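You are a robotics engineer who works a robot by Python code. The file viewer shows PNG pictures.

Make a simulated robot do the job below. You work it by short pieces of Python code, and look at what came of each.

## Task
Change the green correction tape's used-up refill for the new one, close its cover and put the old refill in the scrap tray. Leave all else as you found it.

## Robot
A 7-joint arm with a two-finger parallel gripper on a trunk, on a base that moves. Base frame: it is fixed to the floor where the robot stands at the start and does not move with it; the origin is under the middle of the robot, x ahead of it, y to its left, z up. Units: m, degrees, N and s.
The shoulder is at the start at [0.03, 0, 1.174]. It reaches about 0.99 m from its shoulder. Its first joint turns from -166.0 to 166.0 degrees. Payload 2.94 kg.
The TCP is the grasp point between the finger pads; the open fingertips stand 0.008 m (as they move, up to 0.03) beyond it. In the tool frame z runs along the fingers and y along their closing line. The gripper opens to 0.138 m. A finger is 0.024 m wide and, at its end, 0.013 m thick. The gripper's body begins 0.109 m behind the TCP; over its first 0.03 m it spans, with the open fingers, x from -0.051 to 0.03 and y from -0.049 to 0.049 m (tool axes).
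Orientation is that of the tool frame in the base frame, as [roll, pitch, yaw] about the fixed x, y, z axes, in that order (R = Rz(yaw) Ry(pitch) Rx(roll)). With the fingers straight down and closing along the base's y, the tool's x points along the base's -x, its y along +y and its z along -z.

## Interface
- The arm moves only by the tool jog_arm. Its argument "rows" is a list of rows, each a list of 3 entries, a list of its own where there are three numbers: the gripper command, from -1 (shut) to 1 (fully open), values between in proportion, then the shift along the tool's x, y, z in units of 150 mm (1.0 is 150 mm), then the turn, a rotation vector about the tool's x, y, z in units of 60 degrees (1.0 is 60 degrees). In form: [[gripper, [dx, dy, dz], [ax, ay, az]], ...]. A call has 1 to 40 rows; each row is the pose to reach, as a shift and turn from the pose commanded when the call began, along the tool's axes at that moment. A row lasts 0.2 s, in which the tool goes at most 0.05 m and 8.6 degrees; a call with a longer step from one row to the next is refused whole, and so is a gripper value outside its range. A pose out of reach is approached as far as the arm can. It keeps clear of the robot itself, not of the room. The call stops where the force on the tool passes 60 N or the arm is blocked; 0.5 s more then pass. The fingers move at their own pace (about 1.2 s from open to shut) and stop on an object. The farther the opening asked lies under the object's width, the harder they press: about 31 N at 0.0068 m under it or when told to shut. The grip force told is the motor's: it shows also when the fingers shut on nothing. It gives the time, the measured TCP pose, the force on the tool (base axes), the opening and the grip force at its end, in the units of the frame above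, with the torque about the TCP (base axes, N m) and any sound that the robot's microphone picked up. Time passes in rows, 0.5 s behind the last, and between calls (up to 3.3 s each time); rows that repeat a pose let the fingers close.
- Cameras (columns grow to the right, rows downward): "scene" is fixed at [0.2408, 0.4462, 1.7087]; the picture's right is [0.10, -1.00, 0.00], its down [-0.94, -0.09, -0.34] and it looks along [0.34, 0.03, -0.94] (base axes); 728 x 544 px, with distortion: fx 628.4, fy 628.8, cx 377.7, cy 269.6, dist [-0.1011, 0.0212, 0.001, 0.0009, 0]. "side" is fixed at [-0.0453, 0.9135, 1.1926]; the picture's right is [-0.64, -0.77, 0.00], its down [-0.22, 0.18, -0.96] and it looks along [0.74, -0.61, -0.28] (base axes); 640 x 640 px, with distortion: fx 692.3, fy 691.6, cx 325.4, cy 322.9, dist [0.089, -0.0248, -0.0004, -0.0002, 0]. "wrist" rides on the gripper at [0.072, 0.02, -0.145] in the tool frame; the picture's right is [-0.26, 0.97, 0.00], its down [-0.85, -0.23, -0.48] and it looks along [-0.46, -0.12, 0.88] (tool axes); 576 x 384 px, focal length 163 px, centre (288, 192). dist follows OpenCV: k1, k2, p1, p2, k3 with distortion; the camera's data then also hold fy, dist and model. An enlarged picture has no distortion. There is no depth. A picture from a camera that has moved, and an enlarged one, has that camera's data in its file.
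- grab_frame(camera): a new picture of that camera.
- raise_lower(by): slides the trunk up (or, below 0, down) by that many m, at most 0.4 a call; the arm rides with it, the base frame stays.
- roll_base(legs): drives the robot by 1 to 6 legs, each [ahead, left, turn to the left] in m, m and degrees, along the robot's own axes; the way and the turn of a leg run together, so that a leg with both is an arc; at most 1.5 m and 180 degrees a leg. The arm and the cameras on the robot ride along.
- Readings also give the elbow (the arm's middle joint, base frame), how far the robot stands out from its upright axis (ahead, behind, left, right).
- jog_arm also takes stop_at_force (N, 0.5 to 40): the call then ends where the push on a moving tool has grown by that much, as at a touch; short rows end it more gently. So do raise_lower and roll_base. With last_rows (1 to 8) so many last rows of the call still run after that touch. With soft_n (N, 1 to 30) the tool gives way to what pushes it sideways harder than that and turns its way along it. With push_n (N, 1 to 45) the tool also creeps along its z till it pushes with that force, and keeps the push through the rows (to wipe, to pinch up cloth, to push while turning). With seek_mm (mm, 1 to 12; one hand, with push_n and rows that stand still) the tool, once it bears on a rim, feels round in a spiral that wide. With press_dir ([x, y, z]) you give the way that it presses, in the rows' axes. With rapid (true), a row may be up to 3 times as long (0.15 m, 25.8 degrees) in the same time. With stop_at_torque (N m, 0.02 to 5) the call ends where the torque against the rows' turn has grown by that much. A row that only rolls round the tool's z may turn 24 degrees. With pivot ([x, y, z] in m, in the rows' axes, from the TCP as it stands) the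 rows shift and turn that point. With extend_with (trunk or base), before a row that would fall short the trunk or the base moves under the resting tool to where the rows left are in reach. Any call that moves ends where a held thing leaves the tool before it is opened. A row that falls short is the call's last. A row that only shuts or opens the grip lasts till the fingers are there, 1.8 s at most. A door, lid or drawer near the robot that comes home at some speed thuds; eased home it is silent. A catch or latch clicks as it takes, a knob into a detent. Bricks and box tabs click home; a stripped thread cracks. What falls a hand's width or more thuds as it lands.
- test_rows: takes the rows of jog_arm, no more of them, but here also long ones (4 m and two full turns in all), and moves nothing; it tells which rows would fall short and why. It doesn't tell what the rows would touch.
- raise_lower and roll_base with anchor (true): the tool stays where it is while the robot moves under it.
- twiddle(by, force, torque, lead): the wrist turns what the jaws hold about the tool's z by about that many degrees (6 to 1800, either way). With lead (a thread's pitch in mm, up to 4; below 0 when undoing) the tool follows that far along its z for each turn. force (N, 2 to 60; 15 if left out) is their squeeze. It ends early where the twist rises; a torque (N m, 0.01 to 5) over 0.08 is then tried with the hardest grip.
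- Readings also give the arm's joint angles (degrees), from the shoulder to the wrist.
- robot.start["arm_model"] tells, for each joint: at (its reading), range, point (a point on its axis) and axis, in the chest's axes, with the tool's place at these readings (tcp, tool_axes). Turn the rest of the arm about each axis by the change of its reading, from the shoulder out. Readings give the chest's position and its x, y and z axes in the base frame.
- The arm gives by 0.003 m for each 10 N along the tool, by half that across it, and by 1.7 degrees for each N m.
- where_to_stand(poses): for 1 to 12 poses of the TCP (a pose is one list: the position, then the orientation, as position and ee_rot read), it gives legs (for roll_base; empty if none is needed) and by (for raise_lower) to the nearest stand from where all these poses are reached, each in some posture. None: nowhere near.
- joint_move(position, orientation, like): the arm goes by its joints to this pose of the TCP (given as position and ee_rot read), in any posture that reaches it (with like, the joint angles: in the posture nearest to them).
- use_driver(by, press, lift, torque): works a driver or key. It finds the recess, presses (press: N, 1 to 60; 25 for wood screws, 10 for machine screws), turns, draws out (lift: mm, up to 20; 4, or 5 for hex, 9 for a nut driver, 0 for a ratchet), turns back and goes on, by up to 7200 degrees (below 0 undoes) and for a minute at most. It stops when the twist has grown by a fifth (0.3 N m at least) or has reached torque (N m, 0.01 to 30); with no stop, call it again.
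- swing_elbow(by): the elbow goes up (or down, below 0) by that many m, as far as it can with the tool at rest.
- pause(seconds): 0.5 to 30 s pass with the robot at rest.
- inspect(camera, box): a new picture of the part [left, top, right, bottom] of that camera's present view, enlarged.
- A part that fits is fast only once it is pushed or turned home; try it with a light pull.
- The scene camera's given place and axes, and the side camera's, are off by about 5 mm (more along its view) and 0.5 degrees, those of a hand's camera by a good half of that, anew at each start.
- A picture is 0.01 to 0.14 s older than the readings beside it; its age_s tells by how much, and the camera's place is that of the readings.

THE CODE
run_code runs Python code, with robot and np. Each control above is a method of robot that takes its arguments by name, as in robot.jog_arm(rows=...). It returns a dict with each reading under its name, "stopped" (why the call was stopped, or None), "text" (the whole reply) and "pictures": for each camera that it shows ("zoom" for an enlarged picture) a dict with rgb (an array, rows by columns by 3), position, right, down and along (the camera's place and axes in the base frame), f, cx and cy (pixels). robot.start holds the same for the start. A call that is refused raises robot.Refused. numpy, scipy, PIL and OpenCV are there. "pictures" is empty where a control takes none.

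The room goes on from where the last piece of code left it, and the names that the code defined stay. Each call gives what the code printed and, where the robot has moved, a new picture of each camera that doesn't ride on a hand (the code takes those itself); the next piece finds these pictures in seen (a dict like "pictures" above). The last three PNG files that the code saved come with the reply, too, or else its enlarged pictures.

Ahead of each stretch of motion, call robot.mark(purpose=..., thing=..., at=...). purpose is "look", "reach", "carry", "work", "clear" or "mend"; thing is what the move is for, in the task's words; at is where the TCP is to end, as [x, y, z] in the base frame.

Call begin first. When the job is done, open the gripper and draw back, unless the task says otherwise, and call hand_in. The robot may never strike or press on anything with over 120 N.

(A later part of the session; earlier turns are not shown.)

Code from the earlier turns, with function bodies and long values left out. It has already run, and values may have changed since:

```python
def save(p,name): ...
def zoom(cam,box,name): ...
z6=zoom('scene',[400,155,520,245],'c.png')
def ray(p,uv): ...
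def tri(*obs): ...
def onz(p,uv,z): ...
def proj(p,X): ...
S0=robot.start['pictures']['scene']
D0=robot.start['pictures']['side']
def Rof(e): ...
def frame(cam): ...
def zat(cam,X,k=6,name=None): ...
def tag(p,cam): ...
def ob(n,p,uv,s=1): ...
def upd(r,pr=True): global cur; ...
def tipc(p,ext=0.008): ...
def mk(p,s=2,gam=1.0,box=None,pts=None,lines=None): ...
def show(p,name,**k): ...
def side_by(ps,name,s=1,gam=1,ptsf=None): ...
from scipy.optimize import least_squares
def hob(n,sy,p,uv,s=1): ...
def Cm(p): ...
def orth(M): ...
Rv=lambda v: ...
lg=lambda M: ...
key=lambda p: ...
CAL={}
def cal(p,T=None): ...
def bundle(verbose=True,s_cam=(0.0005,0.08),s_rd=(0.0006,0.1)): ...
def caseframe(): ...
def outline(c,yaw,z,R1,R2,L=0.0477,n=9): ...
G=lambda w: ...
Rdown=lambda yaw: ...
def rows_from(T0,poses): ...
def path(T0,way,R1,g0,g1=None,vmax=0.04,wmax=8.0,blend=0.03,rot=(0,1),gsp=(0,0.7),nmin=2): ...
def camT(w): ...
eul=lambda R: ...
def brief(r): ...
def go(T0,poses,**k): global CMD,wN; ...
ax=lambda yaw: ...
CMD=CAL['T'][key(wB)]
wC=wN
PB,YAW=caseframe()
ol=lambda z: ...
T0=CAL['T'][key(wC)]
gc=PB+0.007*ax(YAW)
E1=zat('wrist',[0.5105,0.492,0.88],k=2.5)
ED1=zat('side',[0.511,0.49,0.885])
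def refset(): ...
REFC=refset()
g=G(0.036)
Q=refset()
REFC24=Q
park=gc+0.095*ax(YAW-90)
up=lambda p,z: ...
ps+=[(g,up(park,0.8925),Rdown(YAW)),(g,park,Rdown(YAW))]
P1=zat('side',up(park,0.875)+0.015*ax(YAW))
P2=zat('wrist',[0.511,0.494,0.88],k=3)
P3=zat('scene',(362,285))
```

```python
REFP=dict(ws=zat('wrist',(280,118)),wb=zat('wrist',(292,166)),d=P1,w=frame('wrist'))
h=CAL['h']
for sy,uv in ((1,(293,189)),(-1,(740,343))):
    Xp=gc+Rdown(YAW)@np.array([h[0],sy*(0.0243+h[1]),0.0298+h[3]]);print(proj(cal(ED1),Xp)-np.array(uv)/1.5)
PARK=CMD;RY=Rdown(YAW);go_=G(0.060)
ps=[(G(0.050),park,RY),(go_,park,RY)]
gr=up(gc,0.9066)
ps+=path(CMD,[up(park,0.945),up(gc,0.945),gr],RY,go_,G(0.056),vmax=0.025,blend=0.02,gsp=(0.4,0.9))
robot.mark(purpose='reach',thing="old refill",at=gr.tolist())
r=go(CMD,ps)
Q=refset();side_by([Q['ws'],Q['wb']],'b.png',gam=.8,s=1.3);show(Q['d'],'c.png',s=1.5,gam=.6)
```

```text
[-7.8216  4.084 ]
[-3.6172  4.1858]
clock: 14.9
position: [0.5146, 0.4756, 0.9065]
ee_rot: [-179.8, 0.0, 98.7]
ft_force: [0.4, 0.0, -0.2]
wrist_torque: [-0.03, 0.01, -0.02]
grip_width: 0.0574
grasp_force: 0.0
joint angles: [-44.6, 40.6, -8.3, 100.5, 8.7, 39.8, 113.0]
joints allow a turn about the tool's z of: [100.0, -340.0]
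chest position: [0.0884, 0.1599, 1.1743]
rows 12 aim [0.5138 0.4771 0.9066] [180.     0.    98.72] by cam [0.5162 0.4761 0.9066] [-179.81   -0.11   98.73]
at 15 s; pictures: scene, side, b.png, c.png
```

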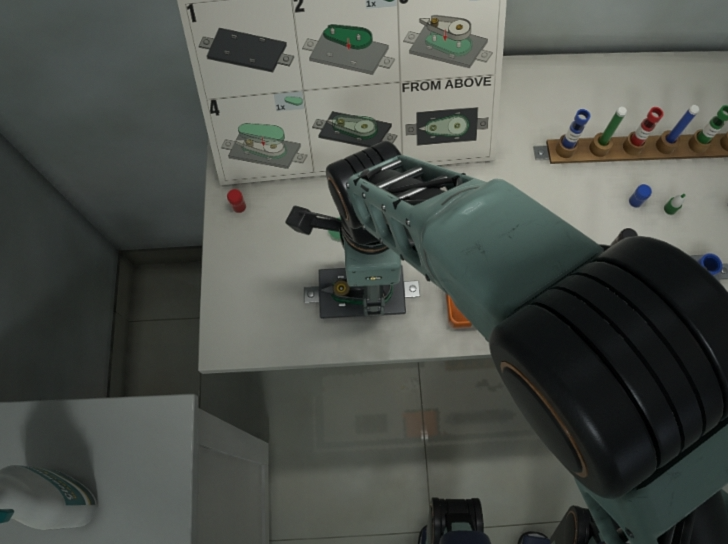

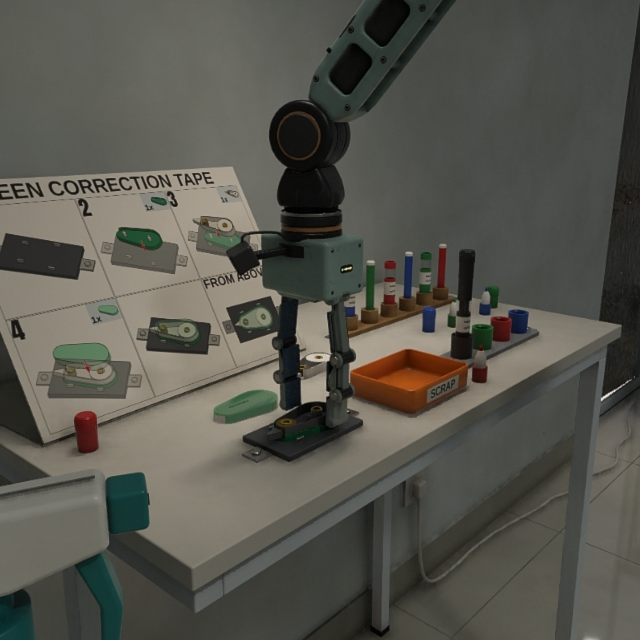

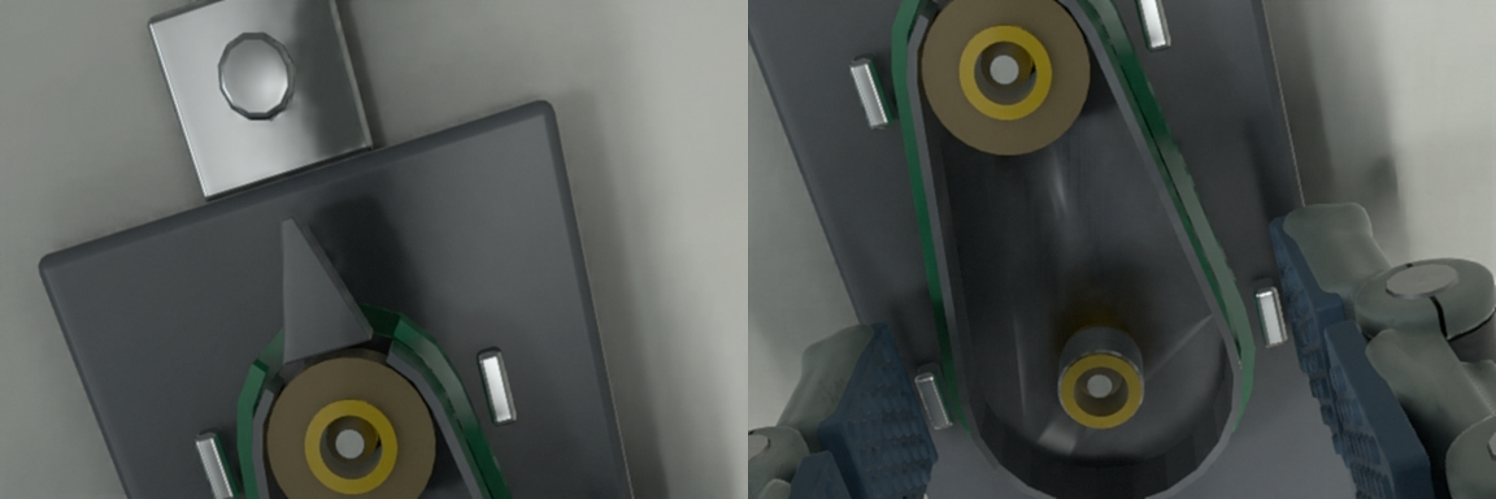

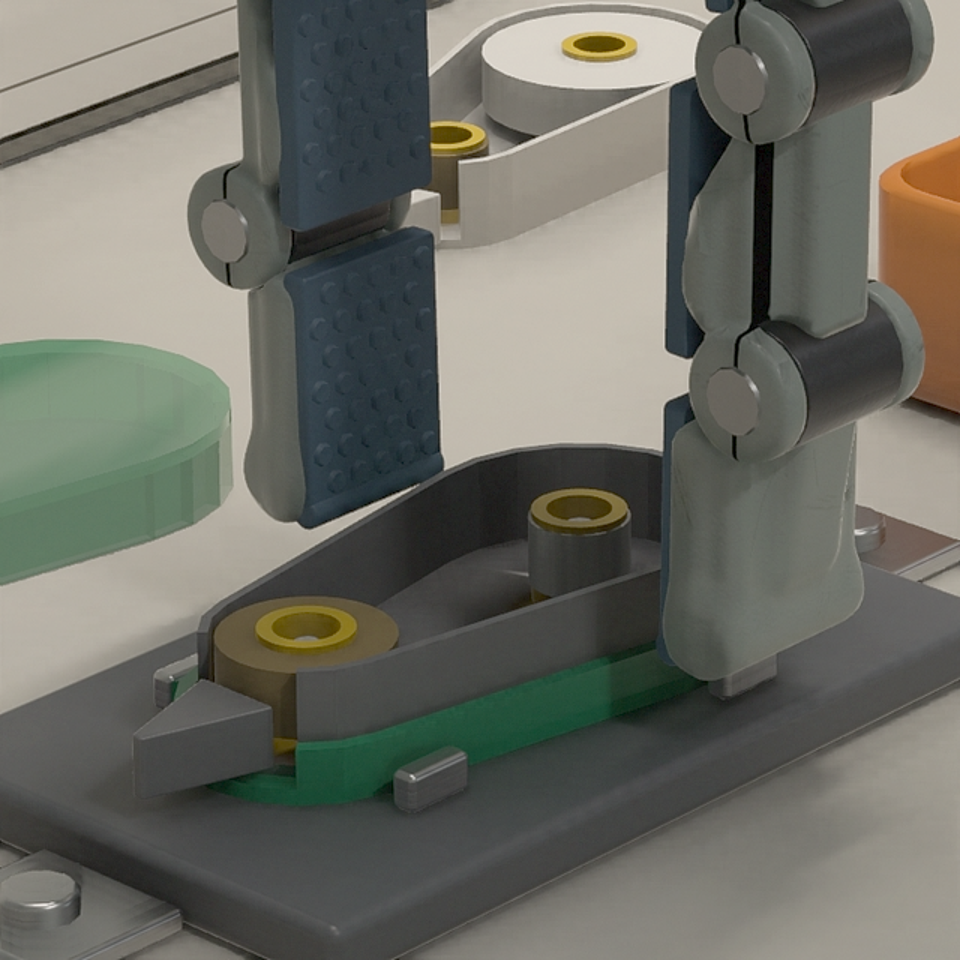

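```python
from scipy.ndimage import map_coordinates,gaussian_filter
from scipy.optimize import minimize
def projN(p,P):
    q=(np.asarray(P)-p['position'])@Cm(p);return np.array([p['cx'],p['cy']])+p['f']*q[...,:2]/q[...,2:3]
def samp(im,uv): return np.stack([map_coordinates(im[...,c],[uv[...,1]-0.5,uv[...,0]-0.5],order=1,mode='nearest') for c in range(3)],-1)
def circ(p,c0,radii,search=0.003,d=0.00025):
    "centre of level concentric circles at height c0[2], in the frame that p's pose is given in"
    im=gaussian_filter(np.asarray(p['rgb']).astype(float),(0.7,0.7,0));t=np.linspace(0,2*np.pi,72,endpoint=False);n=np.c_[np.cos(t),np.sin(t),0*t]
    def sc(x):
        c=np.array(c0,float)+[x[0]*1e-3,x[1]*1e-3,0];s=0
        for r in radii:
            r=r*(1+(x[2]*0.1 if len(x)>2 else 0))
            s+=np.mean(np.linalg.norm(samp(im,projN(p,c+n*(r+d)))-samp(im,projN(p,c+n*(r-d))),axis=1)**0.7)
        return -s
    gs=np.arange(-search*1e3,search*1e3+.01,0.3);b=min(((sc([a,b]),a,b) for a in gs for b in gs))
    x0=np.array([b[1],b[2],0]);o=minimize(sc,x0,method='Nelder-Mead',options=dict(initial_simplex=np.r_[[x0],x0+0.2*np.eye(3)],xatol=.005))
    c=np.array(c0,float)+[o.x[0]*1e-3,o.x[1]*1e-3,0];return c,projN(p,c),round(1+o.x[2]*0.1,3),round(-o.fun,1)
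I0=(np.zeros(3),np.eye(3))
def hubs_in_hand(p,zt,search=0.003):
    q=cal(p,I0);b=circ(q,[-0.007,0,zt],[0.0061,0.0041],search);s=circ(q,[0.041,0,zt],[0.0061,0.0041],search)
    d=s[0]-b[0];print('big',(b[0]*1e3).round(2),b[2:],'small',(s[0]*1e3).round(2),s[2:],'L',round(np.linalg.norm(d)*1e3,2),'ang',round(np.degrees(np.arctan2(d[1],d[0])),2));return b[0],s[0]
def pegs_in_hand(p,zt,search=0.002):
    q=cal(p,I0);b=circ(q,[-0.007,0,zt],[0.00175],search);s=circ(q,[0.041,0,zt],[0.00175],search)
    d=s[0]-b[0];print('peg big',(b[0]*1e3).round(2),b[2:],'small',(s[0]*1e3).round(2),s[2:],'L',round(np.linalg.norm(d)*1e3,2),'ang',round(np.degrees(np.arctan2(d[1],d[0])),2));return b[0],s[0]
hubs_in_hand(Q['wb'],0.9066-0.8828);pegs_in_hand(Q['wb'],0.9066-0.881)
print('at cover grasp');hubs_in_hand(REFC['wb'],0.907-0.8828);pegs_in_hand(REFC['wb'],0.907-0.881)
print('24 up');hubs_in_hand(REFC24['wb'],0.931-0.8828);pegs_in_hand(REFC24['wb'],0.931-0.881)
X=CAL['X']
for n,p,rad in(('ob',P3,[.0061,.0041]),('os',P3,[.0061,.0041]),('pb',P3,[.00175]),('ps',P3,[.00175]),('nb',z6,[.0061,.0041]),('ns',z6,[.0061,.0041])):
    c=circ(cal(p),X[n],rad,0.001);print(n,((c[0]-X[n])*1e3).round(2),c[2:])
# fingertip height from the side view: far pad's tip corner, on its known vertical line
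o,d=ray(cal(Q['d']),(310/1.5,528/1.5));tip=gr+RY@np.array([0.012,0.0292+0.0009,0.029]);s=((tip-o)[:2]@d[:2])/(d[:2]@d[:2]);print(o+s*d,tip)
```

```text
big [-5.55 -0.76 23.8 ] (np.float64(1.001), np.float64(25.9)) small [42.61 -0.66 23.8 ] (np.float64(0.994), np.float64(36.7)) L 48.16 ang 0.11
peg big [-5.33 -0.93 25.6 ] (np.float64(1.062), np.float64(18.5)) small [42.76 -0.86 25.6 ] (np.float64(1.06), np.float64(27.7)) L 48.1 ang 0.08
at cover grasp
big [-5.82 -0.04 24.2 ] (np.float64(0.999), np.float64(3.8)) small [33.94 -1.57 24.2 ] (np.float64(0.12), np.float64(27.2)) L 39.8 ang -2.2
peg big [-5.74 -0.07 26.  ] (np.float64(1.039), np.float64(2.7)) small [38.86  0.04 26.  ] (np.float64(0.987), np.float64(5.6)) L 44.6 ang 0.14
24 up
big [-3.88 -2.15 48.2 ] (np.float64(0.989), np.float64(5.7)) small [42.36  0.27 48.2 ] (np.float64(1.0), np.float64(5.7)) L 46.3 ang 3.0
peg big [-5.63 -0.01 50.  ] (np.float64(1.007), np.float64(2.8)) small [42.5   0.04 50.  ] (np.float64(1.035), np.float64(4.3)) L 48.14 ang 0.07
ob [ 0.19 -0.22  0.  ] (np.float64(1.017), np.float64(40.7))
os [ 0.15 -0.13  0.  ] (np.float64(0.992), np.float64(37.3))
pb [-0.16  0.02  0.  ] (np.float64(1.049), np.float64(27.7))
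ps [-0.08 -0.17  0.  ] (np.float64(1.039), np.float64(26.2))
nb [-0.12  0.09  0.  ] (np.float64(1.005), np.float64(46.6))
ns [0.02 0.   0.  ] (np.float64(0.989), np.float64(44.1))
[0.5412 0.4927 0.878 ] [0.5418 0.4935 0.8776]
at 15 s; pictures: none, as the robot has not moved
```

```python
gr2=gr+RY@np.array([0,-0.0008,0.0002]);g=G(0.031)
robot.mark(purpose='reach',thing="old refill",at=gr2.tolist())
r=go(CMD,[(G(0.049),gr2,RY),(g,gr2,RY)])
REFR=refset();hubs_in_hand(REFR['wb'],0.9064-0.8828);pegs_in_hand(REFR['wb'],0.9064-0.881)
show(REFR['d'],'a.png',s=1.5,gam=.6)
if 0.039<r['grip_width']<0.044 and np.linalg.norm(r['ft_force'])<6:
    ps=[(g,gr2+[0,0,dz/1000],RY) for dz in (1,2.5,4,6,9,12,16,20,24)]
    robot.mark(purpose='work',thing="old refill",at=ps[-1][1].tolist())
    r=go(CMD,ps,stop_at_force=30)
    Q=refset();side_by([Q['ws'],Q['wb']],'b.png',gam=.8,s=1.3);show(Q['d'],'c.png',s=1.5,gam=.6)
    hubs_in_hand(Q['wb'],0.9064-0.8828)
```

```text
clock: 15.9
position: [0.5122, 0.4756, 0.9058]
ee_rot: [-179.8, 0.0, 98.7]
ft_force: [-0.2, -0.4, -0.3]
wrist_torque: [-0.01, 0.03, -0.02]
grip_width: 0.0421
grasp_force: 29.6
joint angles: [-44.7, 40.3, -8.4, 100.8, 8.7, 39.6, 113.0]
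joints allow a turn about the tool's z of: [100.0, -340.0]
chest position: [0.0884, 0.1599, 1.1743]
rows 2 aim [0.513  0.4769 0.9064] [180.     0.    98.72] by cam [0.5131 0.4749 0.9057] [-179.81   -0.04   98.72]
big [-5.57 -0.22 23.6 ] (np.float64(0.997), np.float64(22.8)) small [42.7   0.63 23.6 ] (np.float64(0.998), np.float64(32.5)) L 48.28 ang 1.01
peg big [-5.62  0.77 25.4 ] (np.float64(1.072), np.float64(15.3)) small [42.6   0.85 25.4 ] (np.float64(1.061), np.float64(23.4)) L 48.22 ang 0.1
clock: 18.1
position: [0.5119, 0.4764, 0.9289]
ee_rot: [-179.8, 0.0, 98.7]
ft_force: [-0.6, 0.8, 0.5]
wrist_torque: [0.03, -0.03, 0.01]
grip_width: 0.0421
grasp_force: 29.1
joint angles: [-45.1, 37.7, -8.9, 100.8, 8.3, 42.2, 113.3]
joints allow a turn about the tool's z of: [100.0, -340.0]
chest position: [0.0883, 0.1598, 1.1743]
rows 9 aim [0.513  0.4769 0.9304] [180.     0.    98.72] by cam [0.513  0.4748 0.9302] [-179.85   -0.08   98.74]
big [-5.58 -0.19 23.6 ] (np.float64(0.994), np.float64(25.7)) small [42.69  0.64 23.6 ] (np.float64(0.997), np.float64(34.4)) L 48.29 ang 0.97
at 18 s; pictures: scene, side, a.png, b.png, c.png
```

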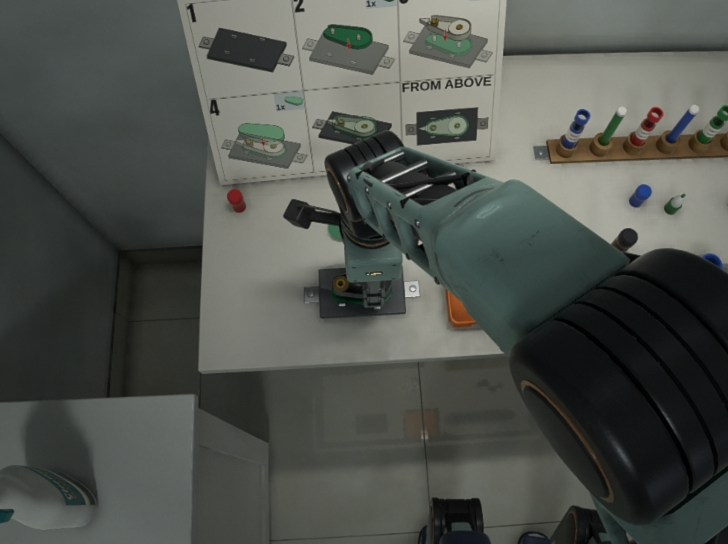

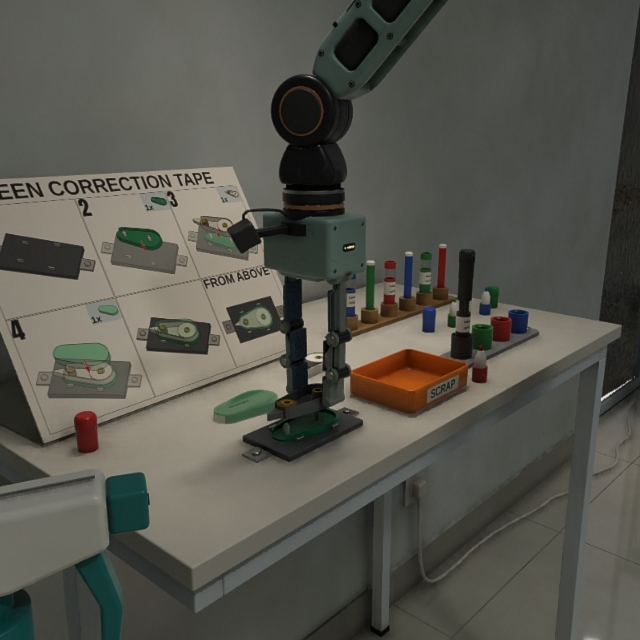

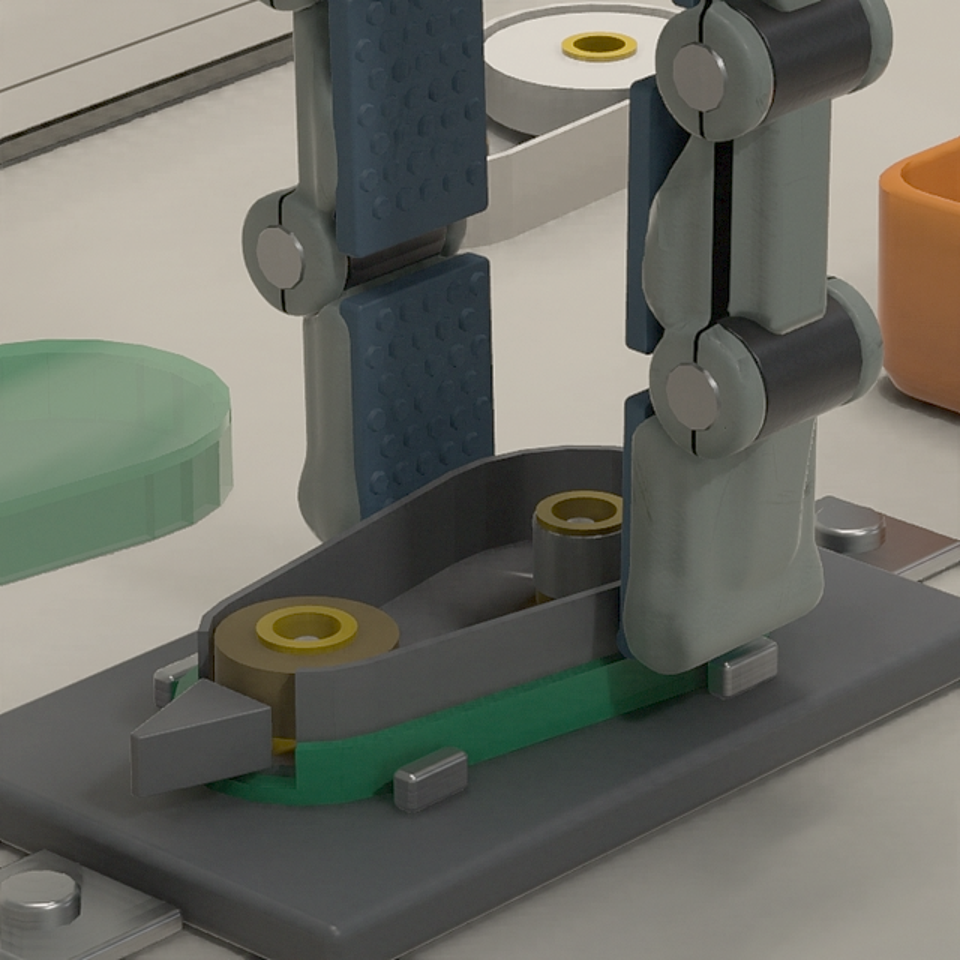

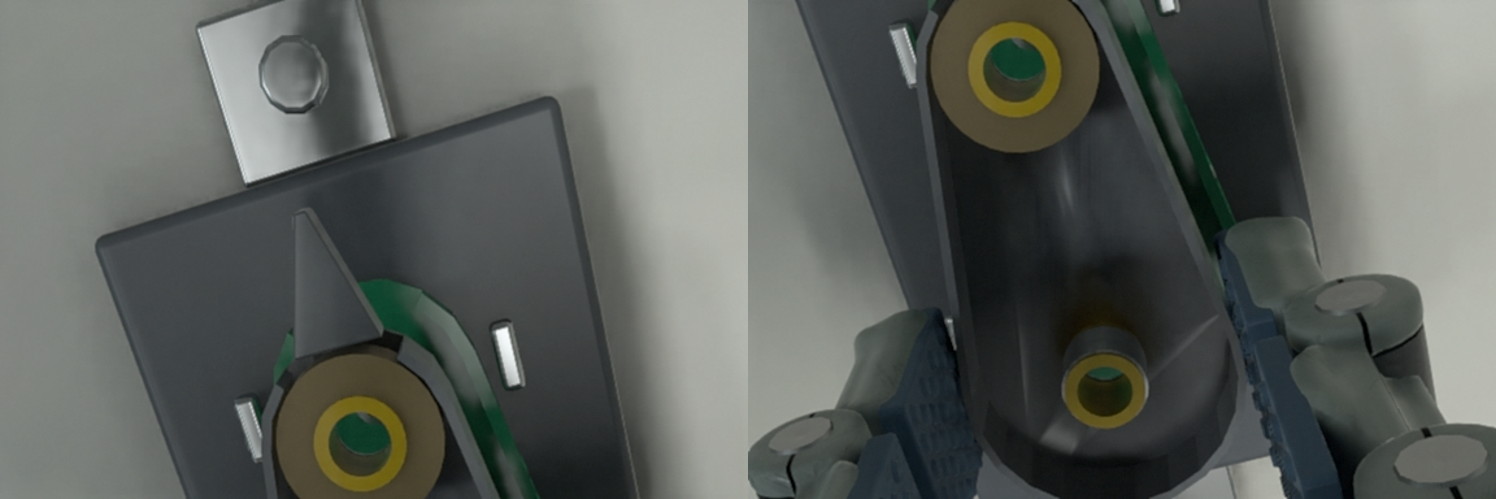

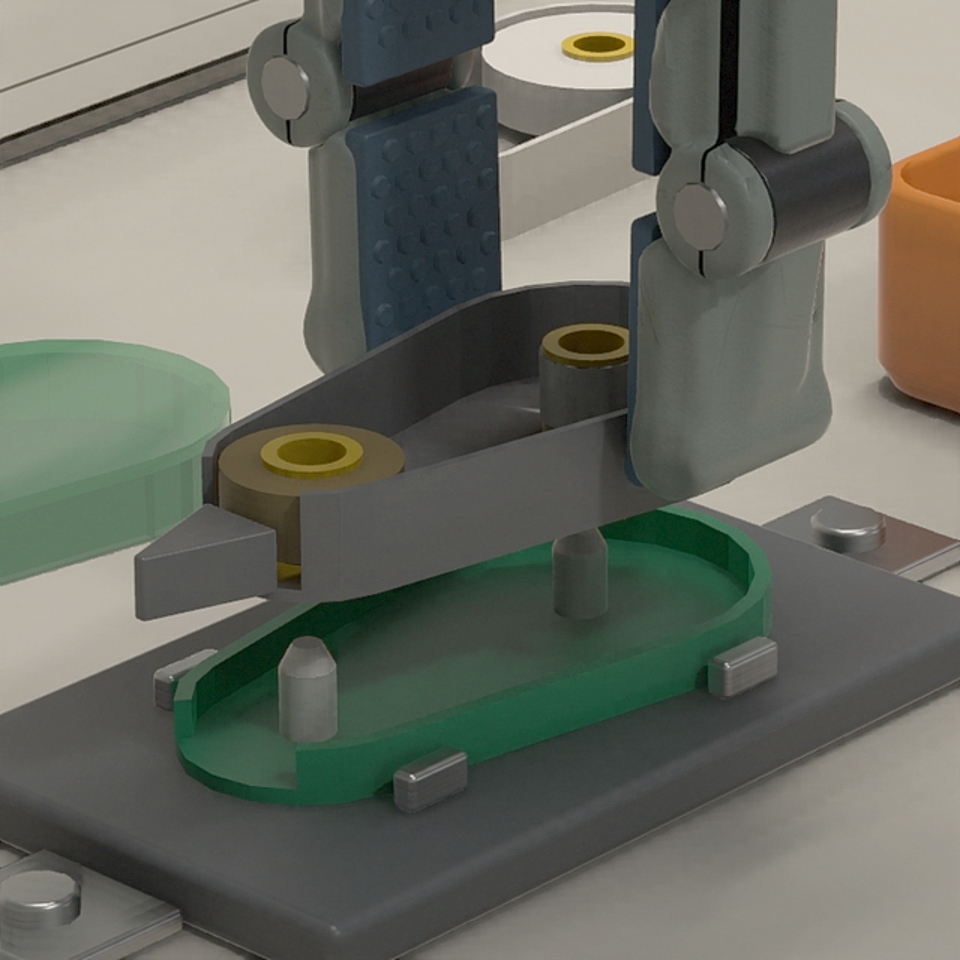

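```python
TD=zat('side',(410,378),k=4.5);TW=zat('wrist',[0.535,0.32,0.88],k=4)
z=0.889
cs=[onz(cal(S0),uv,z) for uv in [(443,255),(537,250),(546,319),(450,326)]];print(cs,np.mean(cs,0))
pts=[a+(b-a)*s for a,b in zip(cs,cs[1:]+cs[:1]) for s in np.linspace(0,1,12)]
show(TD,'a.png',s=1.5,gam=.7,pts=projN(cal(TD),pts));show(TW,'b.png',gam=.7,pts=projN(cal(TW),pts))
print('tall marker top',tri((cal(S0),(629,235)),(cal(D0),(467,251))),'red nib',tri((cal(S0),(568,311)),(cal(D0),(481,345))))
```

```text
[array([0.5671, 0.3813, 0.889 ]), array([0.5873, 0.2497, 0.889 ]), array([0.4876, 0.2367, 0.889 ]), array([0.4661, 0.366 , 0.889 ])] [0.527  0.3084 0.889 ]
tall marker top (array([0.5614, 0.1689, 1.0203]), [np.float64(0.3), np.float64(0.3)]) red nib (array([0.4943, 0.2125, 0.9104]), [np.float64(0.5), np.float64(0.5)])
at 18 s; pictures: a.png, b.png
```

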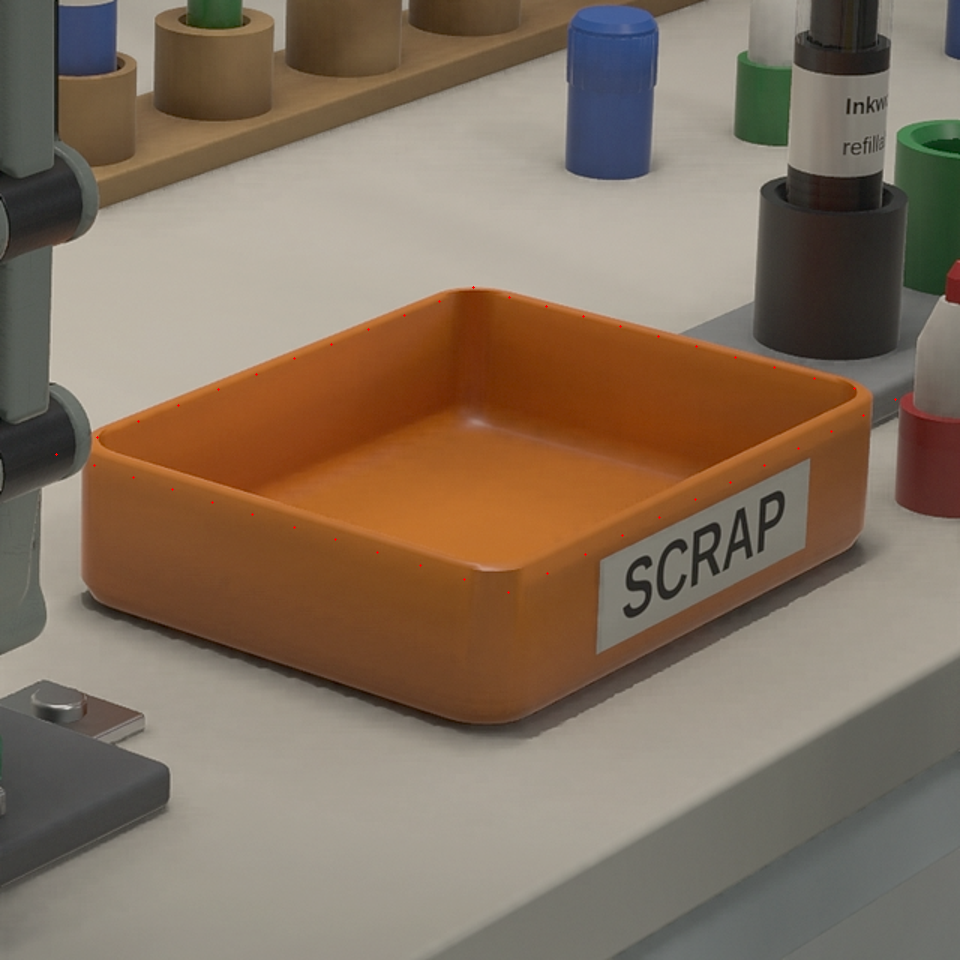

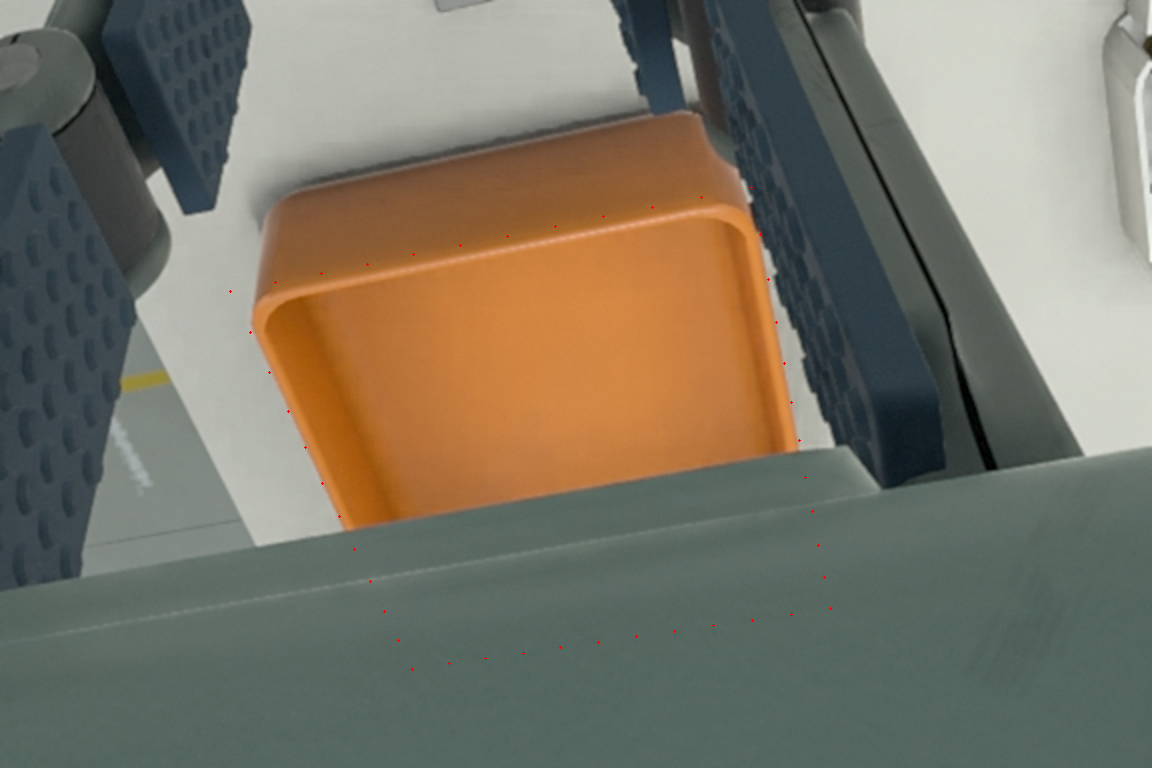

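```python
tr=np.array([0.527,0.3084,0])-0.021*ax(YAW)
ps=path(CMD,[up(gr2,0.955),up(tr,0.955),up(tr,0.904)],RY,g,vmax=0.035,blend=0.025)
robot.mark(purpose='carry',thing="old refill",at=up(tr,0.8995).tolist())
r=go(CMD,ps)
r=go(CMD,[(g,up(tr,z),RY) for z in (0.9025,0.901,0.8998,0.8988,0.8978)],stop_at_force=3)
TD=zat('side',(410,378),k=4.5);show(TD,'a.png',s=1.5,gam=.7);TW=zat('wrist',(288,160),k=2.5);show(TW,'b.png',gam=.7)
```

```text
clock: 20.6
position: [0.5326, 0.2876, 0.9033]
ee_rot: [-179.8, 0.0, 98.7]
ft_force: [-0.2, -0.4, 0.0]
wrist_torque: [0.02, -0.01, 0.01]
grip_width: 0.0421
grasp_force: 29.4
joint angles: [-24.0, 33.0, -8.5, 116.2, 9.0, 31.5, 90.5]
joints allow a turn about the tool's z of: [130.0, -320.0]
chest position: [0.089, 0.1606, 1.174]
rows 10 aim [0.5302 0.2876 0.904 ] [180.     0.    98.72] by cam [0.5325 0.2867 0.9043] [-179.72    0.     98.7 ]
clock: 22.1
position: [0.531, 0.2861, 0.9002]
ee_rot: [-179.8, 0.0, 98.7]
ft_force: [0.4, 0.4, 1.6]
wrist_torque: [0.03, 0.0, 0.02]
grip_width: 0.0421
grasp_force: 29.4
joint angles: [-23.8, 33.4, -8.5, 116.5, 9.2, 30.9, 90.3]
joints allow a turn about the tool's z of: [130.0, -320.0]
chest position: [0.0891, 0.1607, 1.1739]
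stopped in row 5: the force on the tool changed by as much as was asked; the commanded pose now lies on the row's line, as far along as the tool got
rows 5 aim [0.5302 0.2876 0.8978] [180.     0.    98.72] by cam [0.5319 0.2863 0.8998] [-179.72   -0.07   98.67]
at 22 s; pictures: scene, side, a.png, b.png
```

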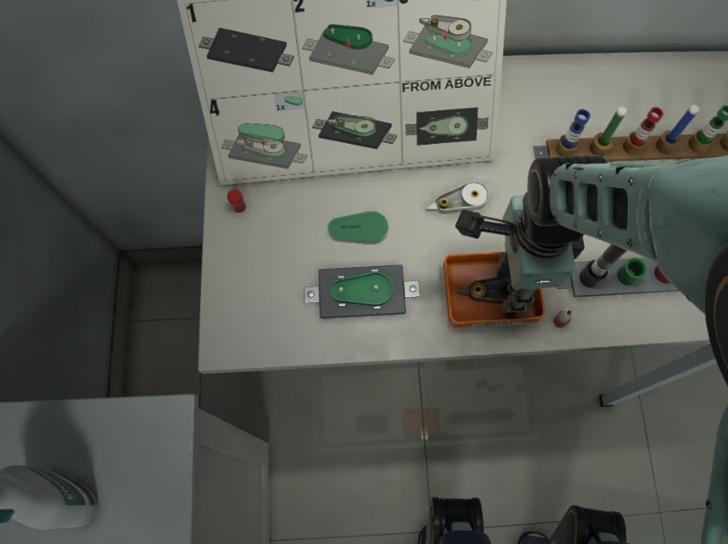

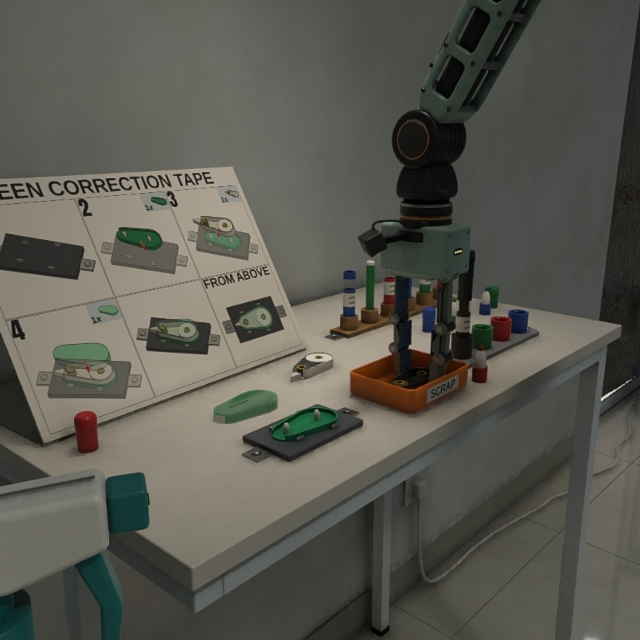

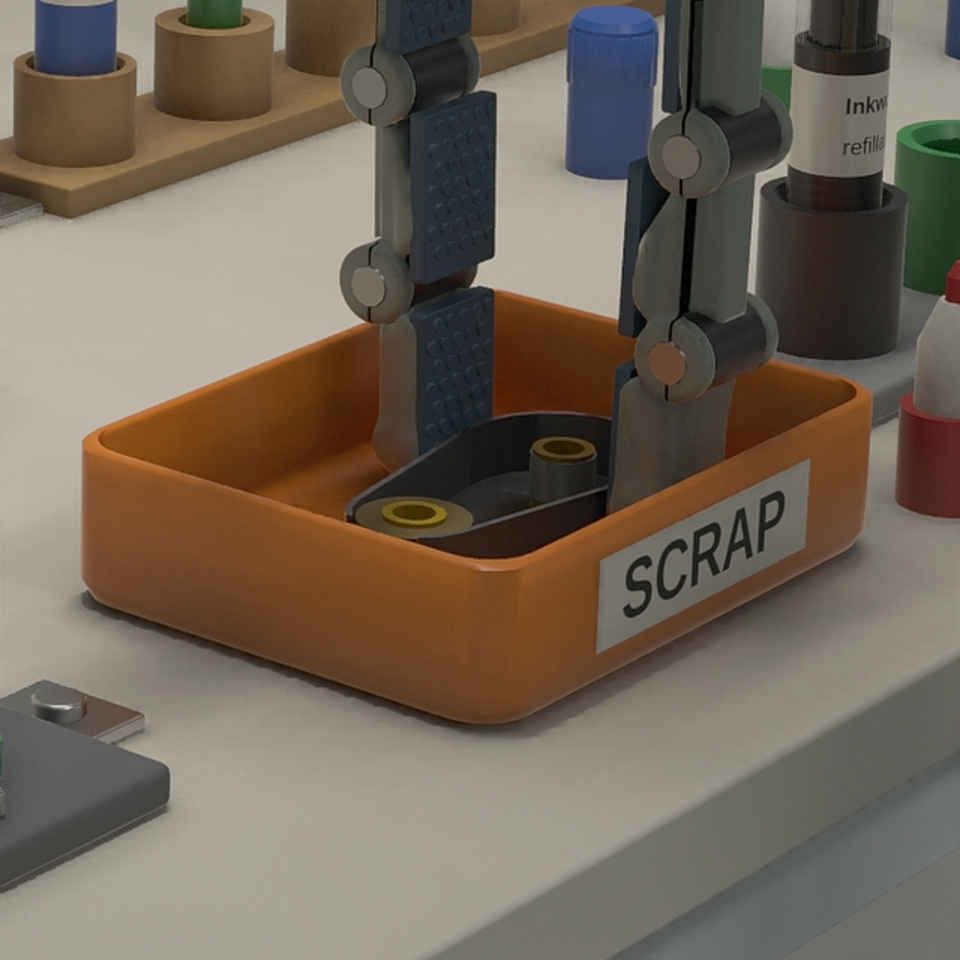

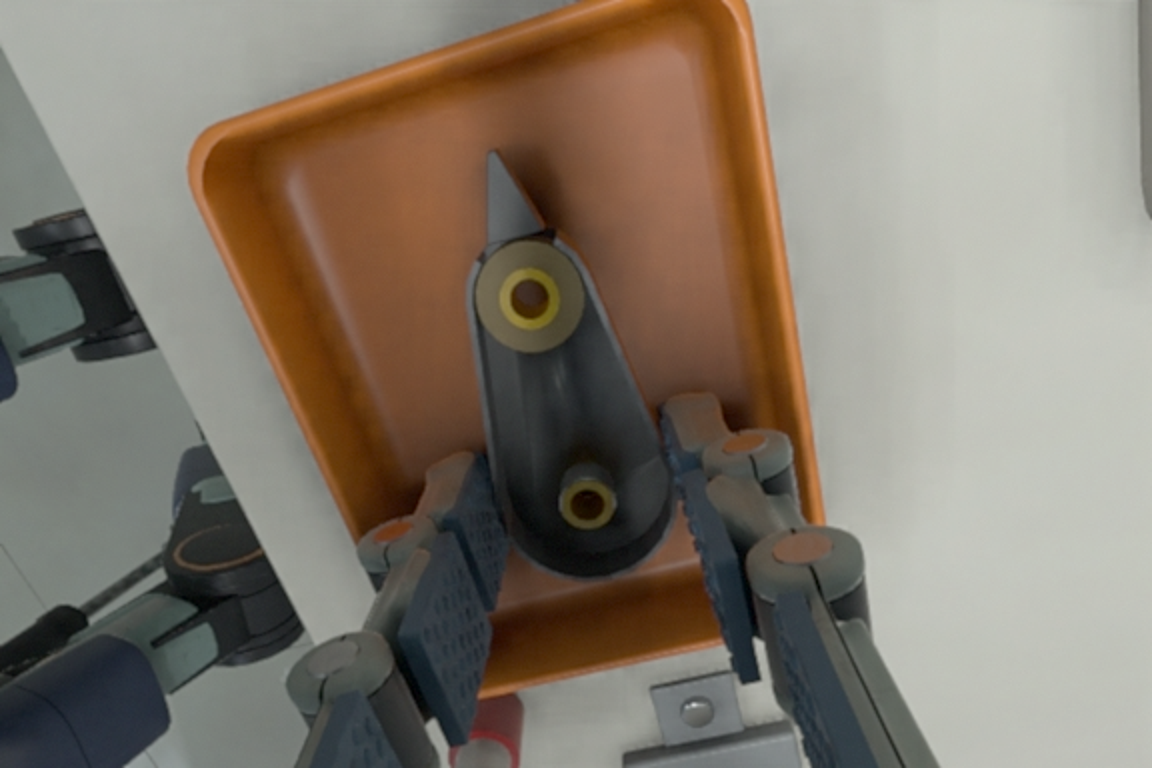

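```python
EMP=dict(s=zat('scene',(362,285)),d=zat('side',(305,405)),cs=zat('scene',(358,228)),cd=zat('side',(245,405)))
show(EMP['s'],'a.png',s=1.5,gam=.7)
CMD=(up(tr,0.8995),RY)
NB=CAL['X']['nb'];YN=112.25;RN=Rdown(YN);gn=up(NB+0.0065*ax(YN),0.897)
ps=[(G(0.045),CMD[0],RY),(G(0.053),CMD[0],RY)]
robot.mark(purpose='clear',thing="old refill",at=CMD[0].tolist())
ps+=path(CMD,[up(tr,0.957),up(gn,0.957),up(gn,0.912)],RN,G(0.053),G(0.056),vmax=0.035,blend=0.025,rot=(0.2,0.85),gsp=(0.3,0.8))
print(robot.test_rows(rows=rows_from(CMD,ps))['text'])
robot.mark(purpose='reach',thing="new refill",at=up(gn,0.912).tolist())
r=go(CMD,ps)
Wb=zat('wrist',(292,166));show(Wb,'b.png');b,s=hubs_in_hand(Wb,0.912-0.8731,0.004)
Dn=zat('side',up(gn,0.885));show(Dn,'c.png',s=1.5,gam=.7)
```

```text
every row is in reach
clock: 24.9
position: [0.6733, 0.3434, 0.9122]
ee_rot: [-179.8, 0.2, 112.3]
ft_force: [0.2, -0.5, -0.9]
wrist_torque: [0.0, 0.0, -0.01]
grip_width: 0.0559
grasp_force: 0.0
joint angles: [-22.3, 49.5, -6.6, 80.6, 6.2, 50.5, 82.0]
joints allow a turn about the tool's z of: [120.0, -290.0]
chest position: [0.0891, 0.1607, 1.1739]
rows 12 aim [0.6728 0.3445 0.912 ] [180.     0.   112.25] by cam [0.6752 0.3432 0.9127] [-179.84    0.2   112.18]
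big [-4.42 -1.4  38.9 ] (np.float64(0.979), np.float64(30.9)) small [43.12 -1.33 38.9 ] (np.float64(0.985), np.float64(39.9)) L 47.53 ang 0.08
at 25 s; pictures: scene, side, a.png, b.png, c.png
```

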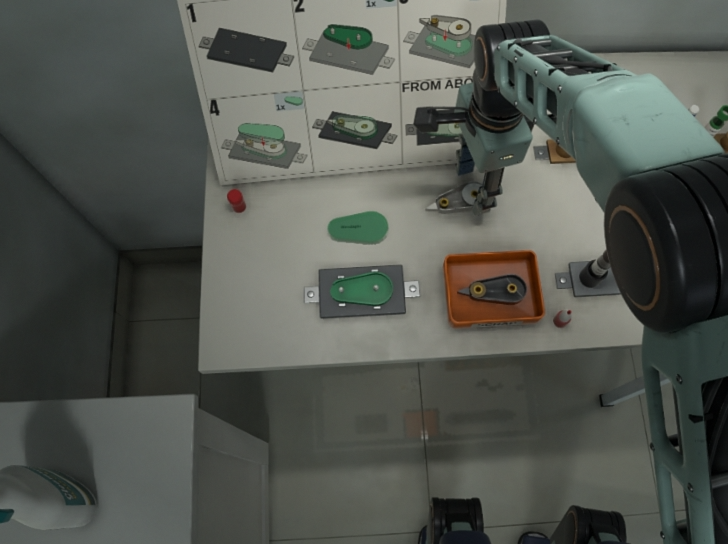

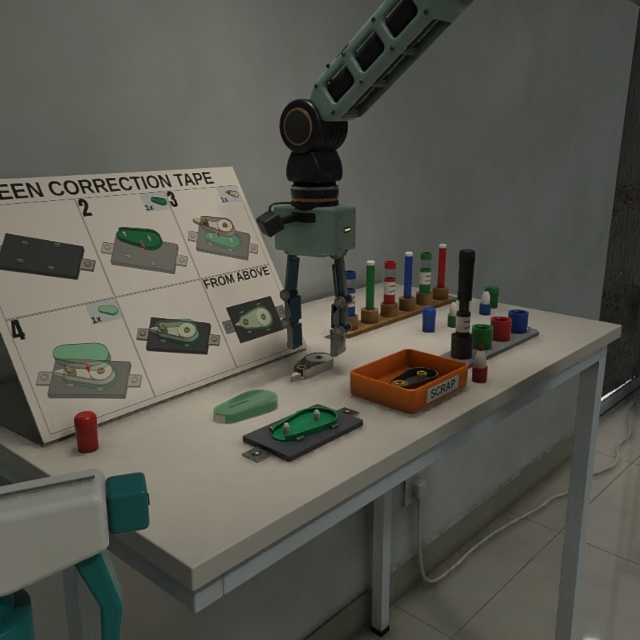

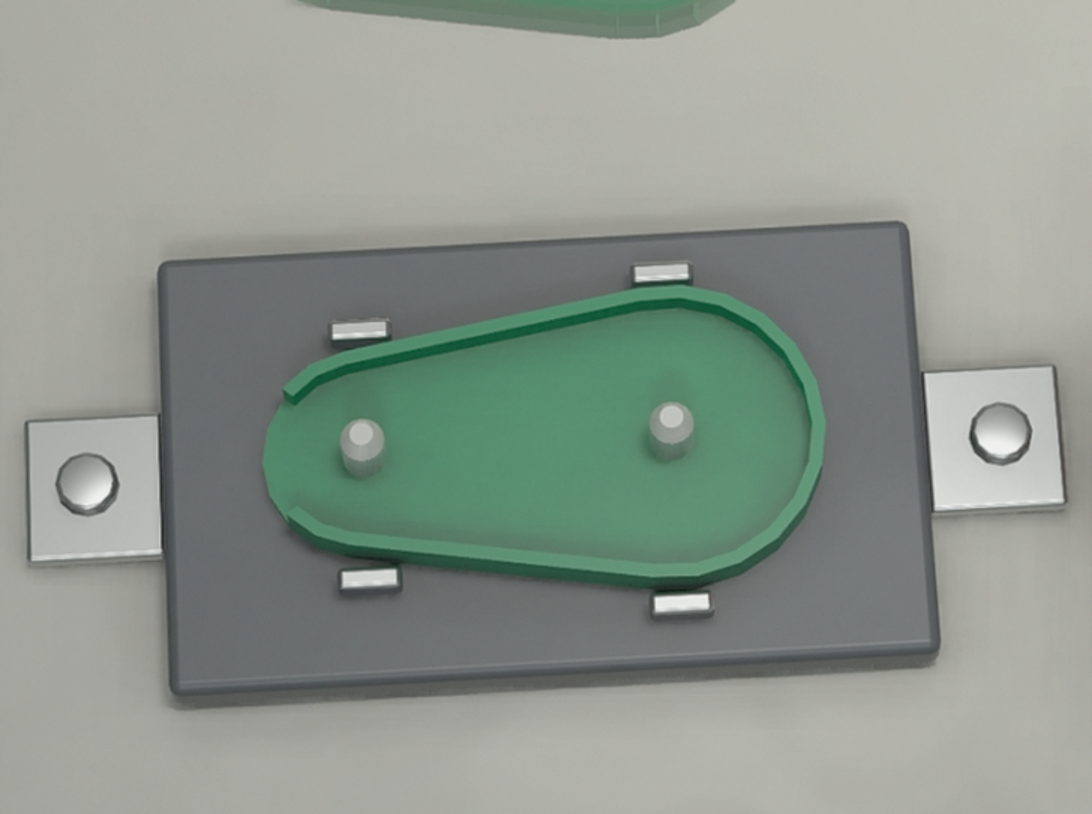

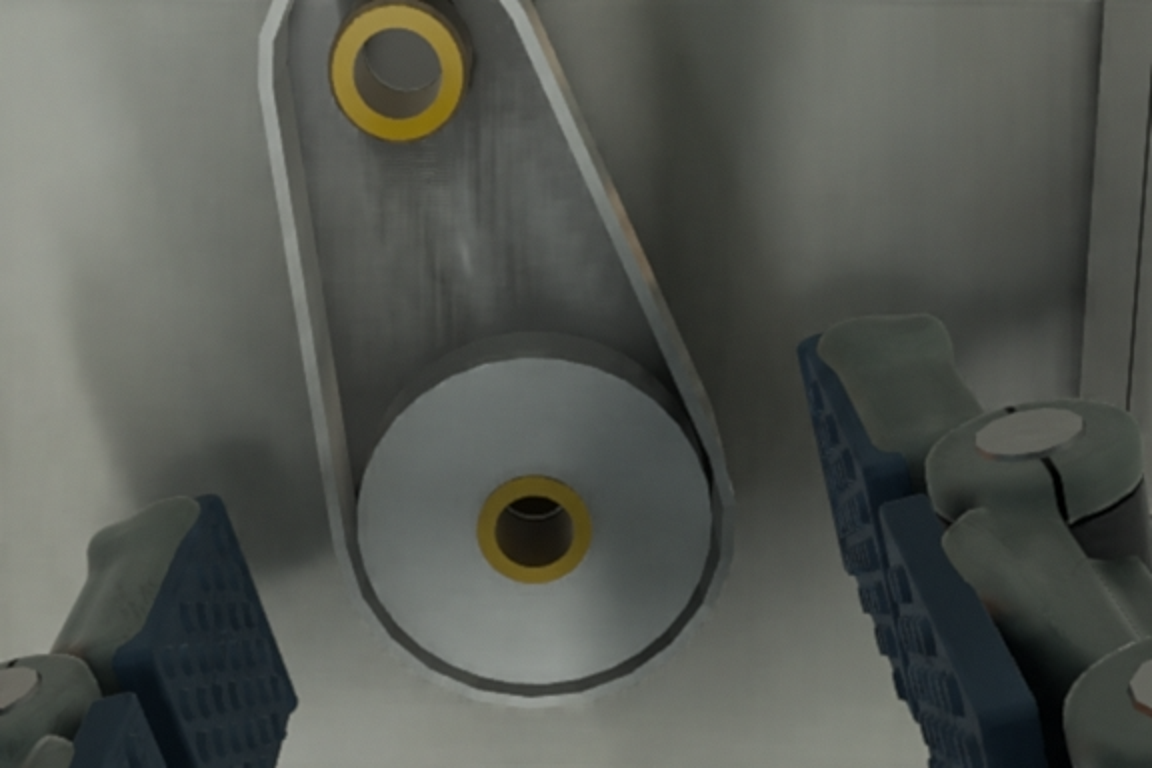

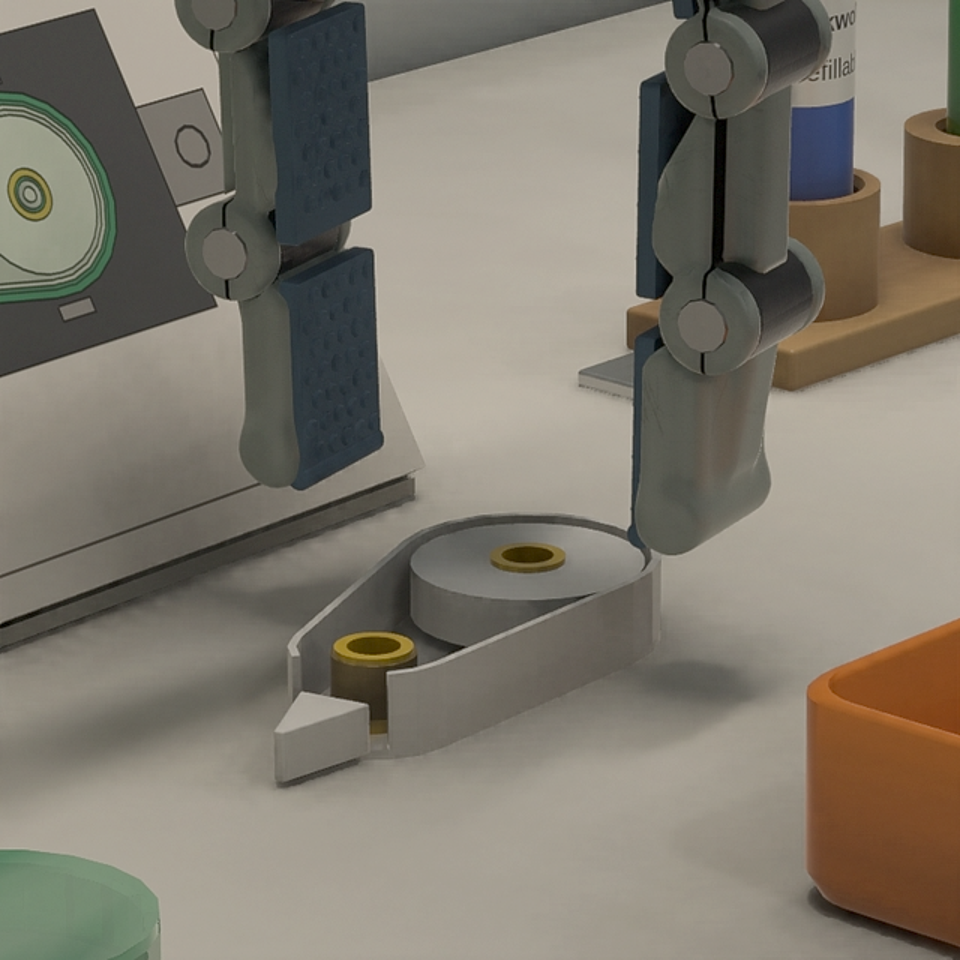

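```python
w=frame('wrist');print(camT(w)[0],eul(camT(w)[1]),w['age_s'],robot.grab_frame(camera='wrist')['taken'])
Wb=zat('wrist',(292,160));b,s=hubs_in_hand(Wb,0.912-0.8731,0.004)
Dn2=zat('side',up(gn,0.885));print(np.abs(Dn2['rgb'].astype(float)-Dn['rgb']).mean())
h=CAL['h']
def pins_to_tcp(p,obs,t0,R,gw,ext,s=1.5):
    def f(x):
        r=[]
        for n,sy,uv in obs:
            L=[h[0],sy*(gw/2+0.0003+(h[1] if n=='lo' else h[2])),ext+(h[3] if n=='lo' else h[4])]
            r+=list(projN(cal(p),t0+x+R@np.array(L))-np.array(uv)/s)
        return np.r_[r,x/0.0015]
    o=least_squares(f,np.zeros(3),x_scale=1e-3);return t0+o.x,o.fun.round(1)
print(pins_to_tcp(Dn,[('lo',1,(224,254)),('lo',-1,(702,325)),('up',-1,(709,68))],np.array([0.6742,0.3433,0.9124]),camT(w)[1],0.0559,0.0292))
t=np.array([0.6742,0.3433,0.9124]);R=camT(w)[1]
print('expected',R.T@(CAL['X']['nb']-t),R.T@(CAL['X']['ns']-t))
q=cal(Wb,I0);tt=np.linspace(0,2*np.pi,24,endpoint=False);n=np.c_[np.cos(tt),np.sin(tt),0*tt]
show(Wb,'a.png',s=3,box=(110,10,390,350),pts=np.vstack([projN(q,c+n*r) for c in(b,s) for r in(.006,.004)]))
```

```text
[0.6752 0.3432 0.9127] [-179.8407    0.2014  112.1821] 0.14 
big [-4.41 -1.39 38.9 ] (np.float64(0.98), np.float64(32.0)) small [43.12 -1.33 38.9 ] (np.float64(0.985), np.float64(40.8)) L 47.53 ang 0.07
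0.799775390625
(array([0.6744, 0.344 , 0.9142]), array([ 1. , -0.6, -0.4,  0.5, -0.5,  0.2,  0.2,  0.5,  1.2]))
expected [-0.0047 -0.0007  0.0394] [ 0.0433 -0.0008  0.0392]
at 25 s; pictures: a.png
```

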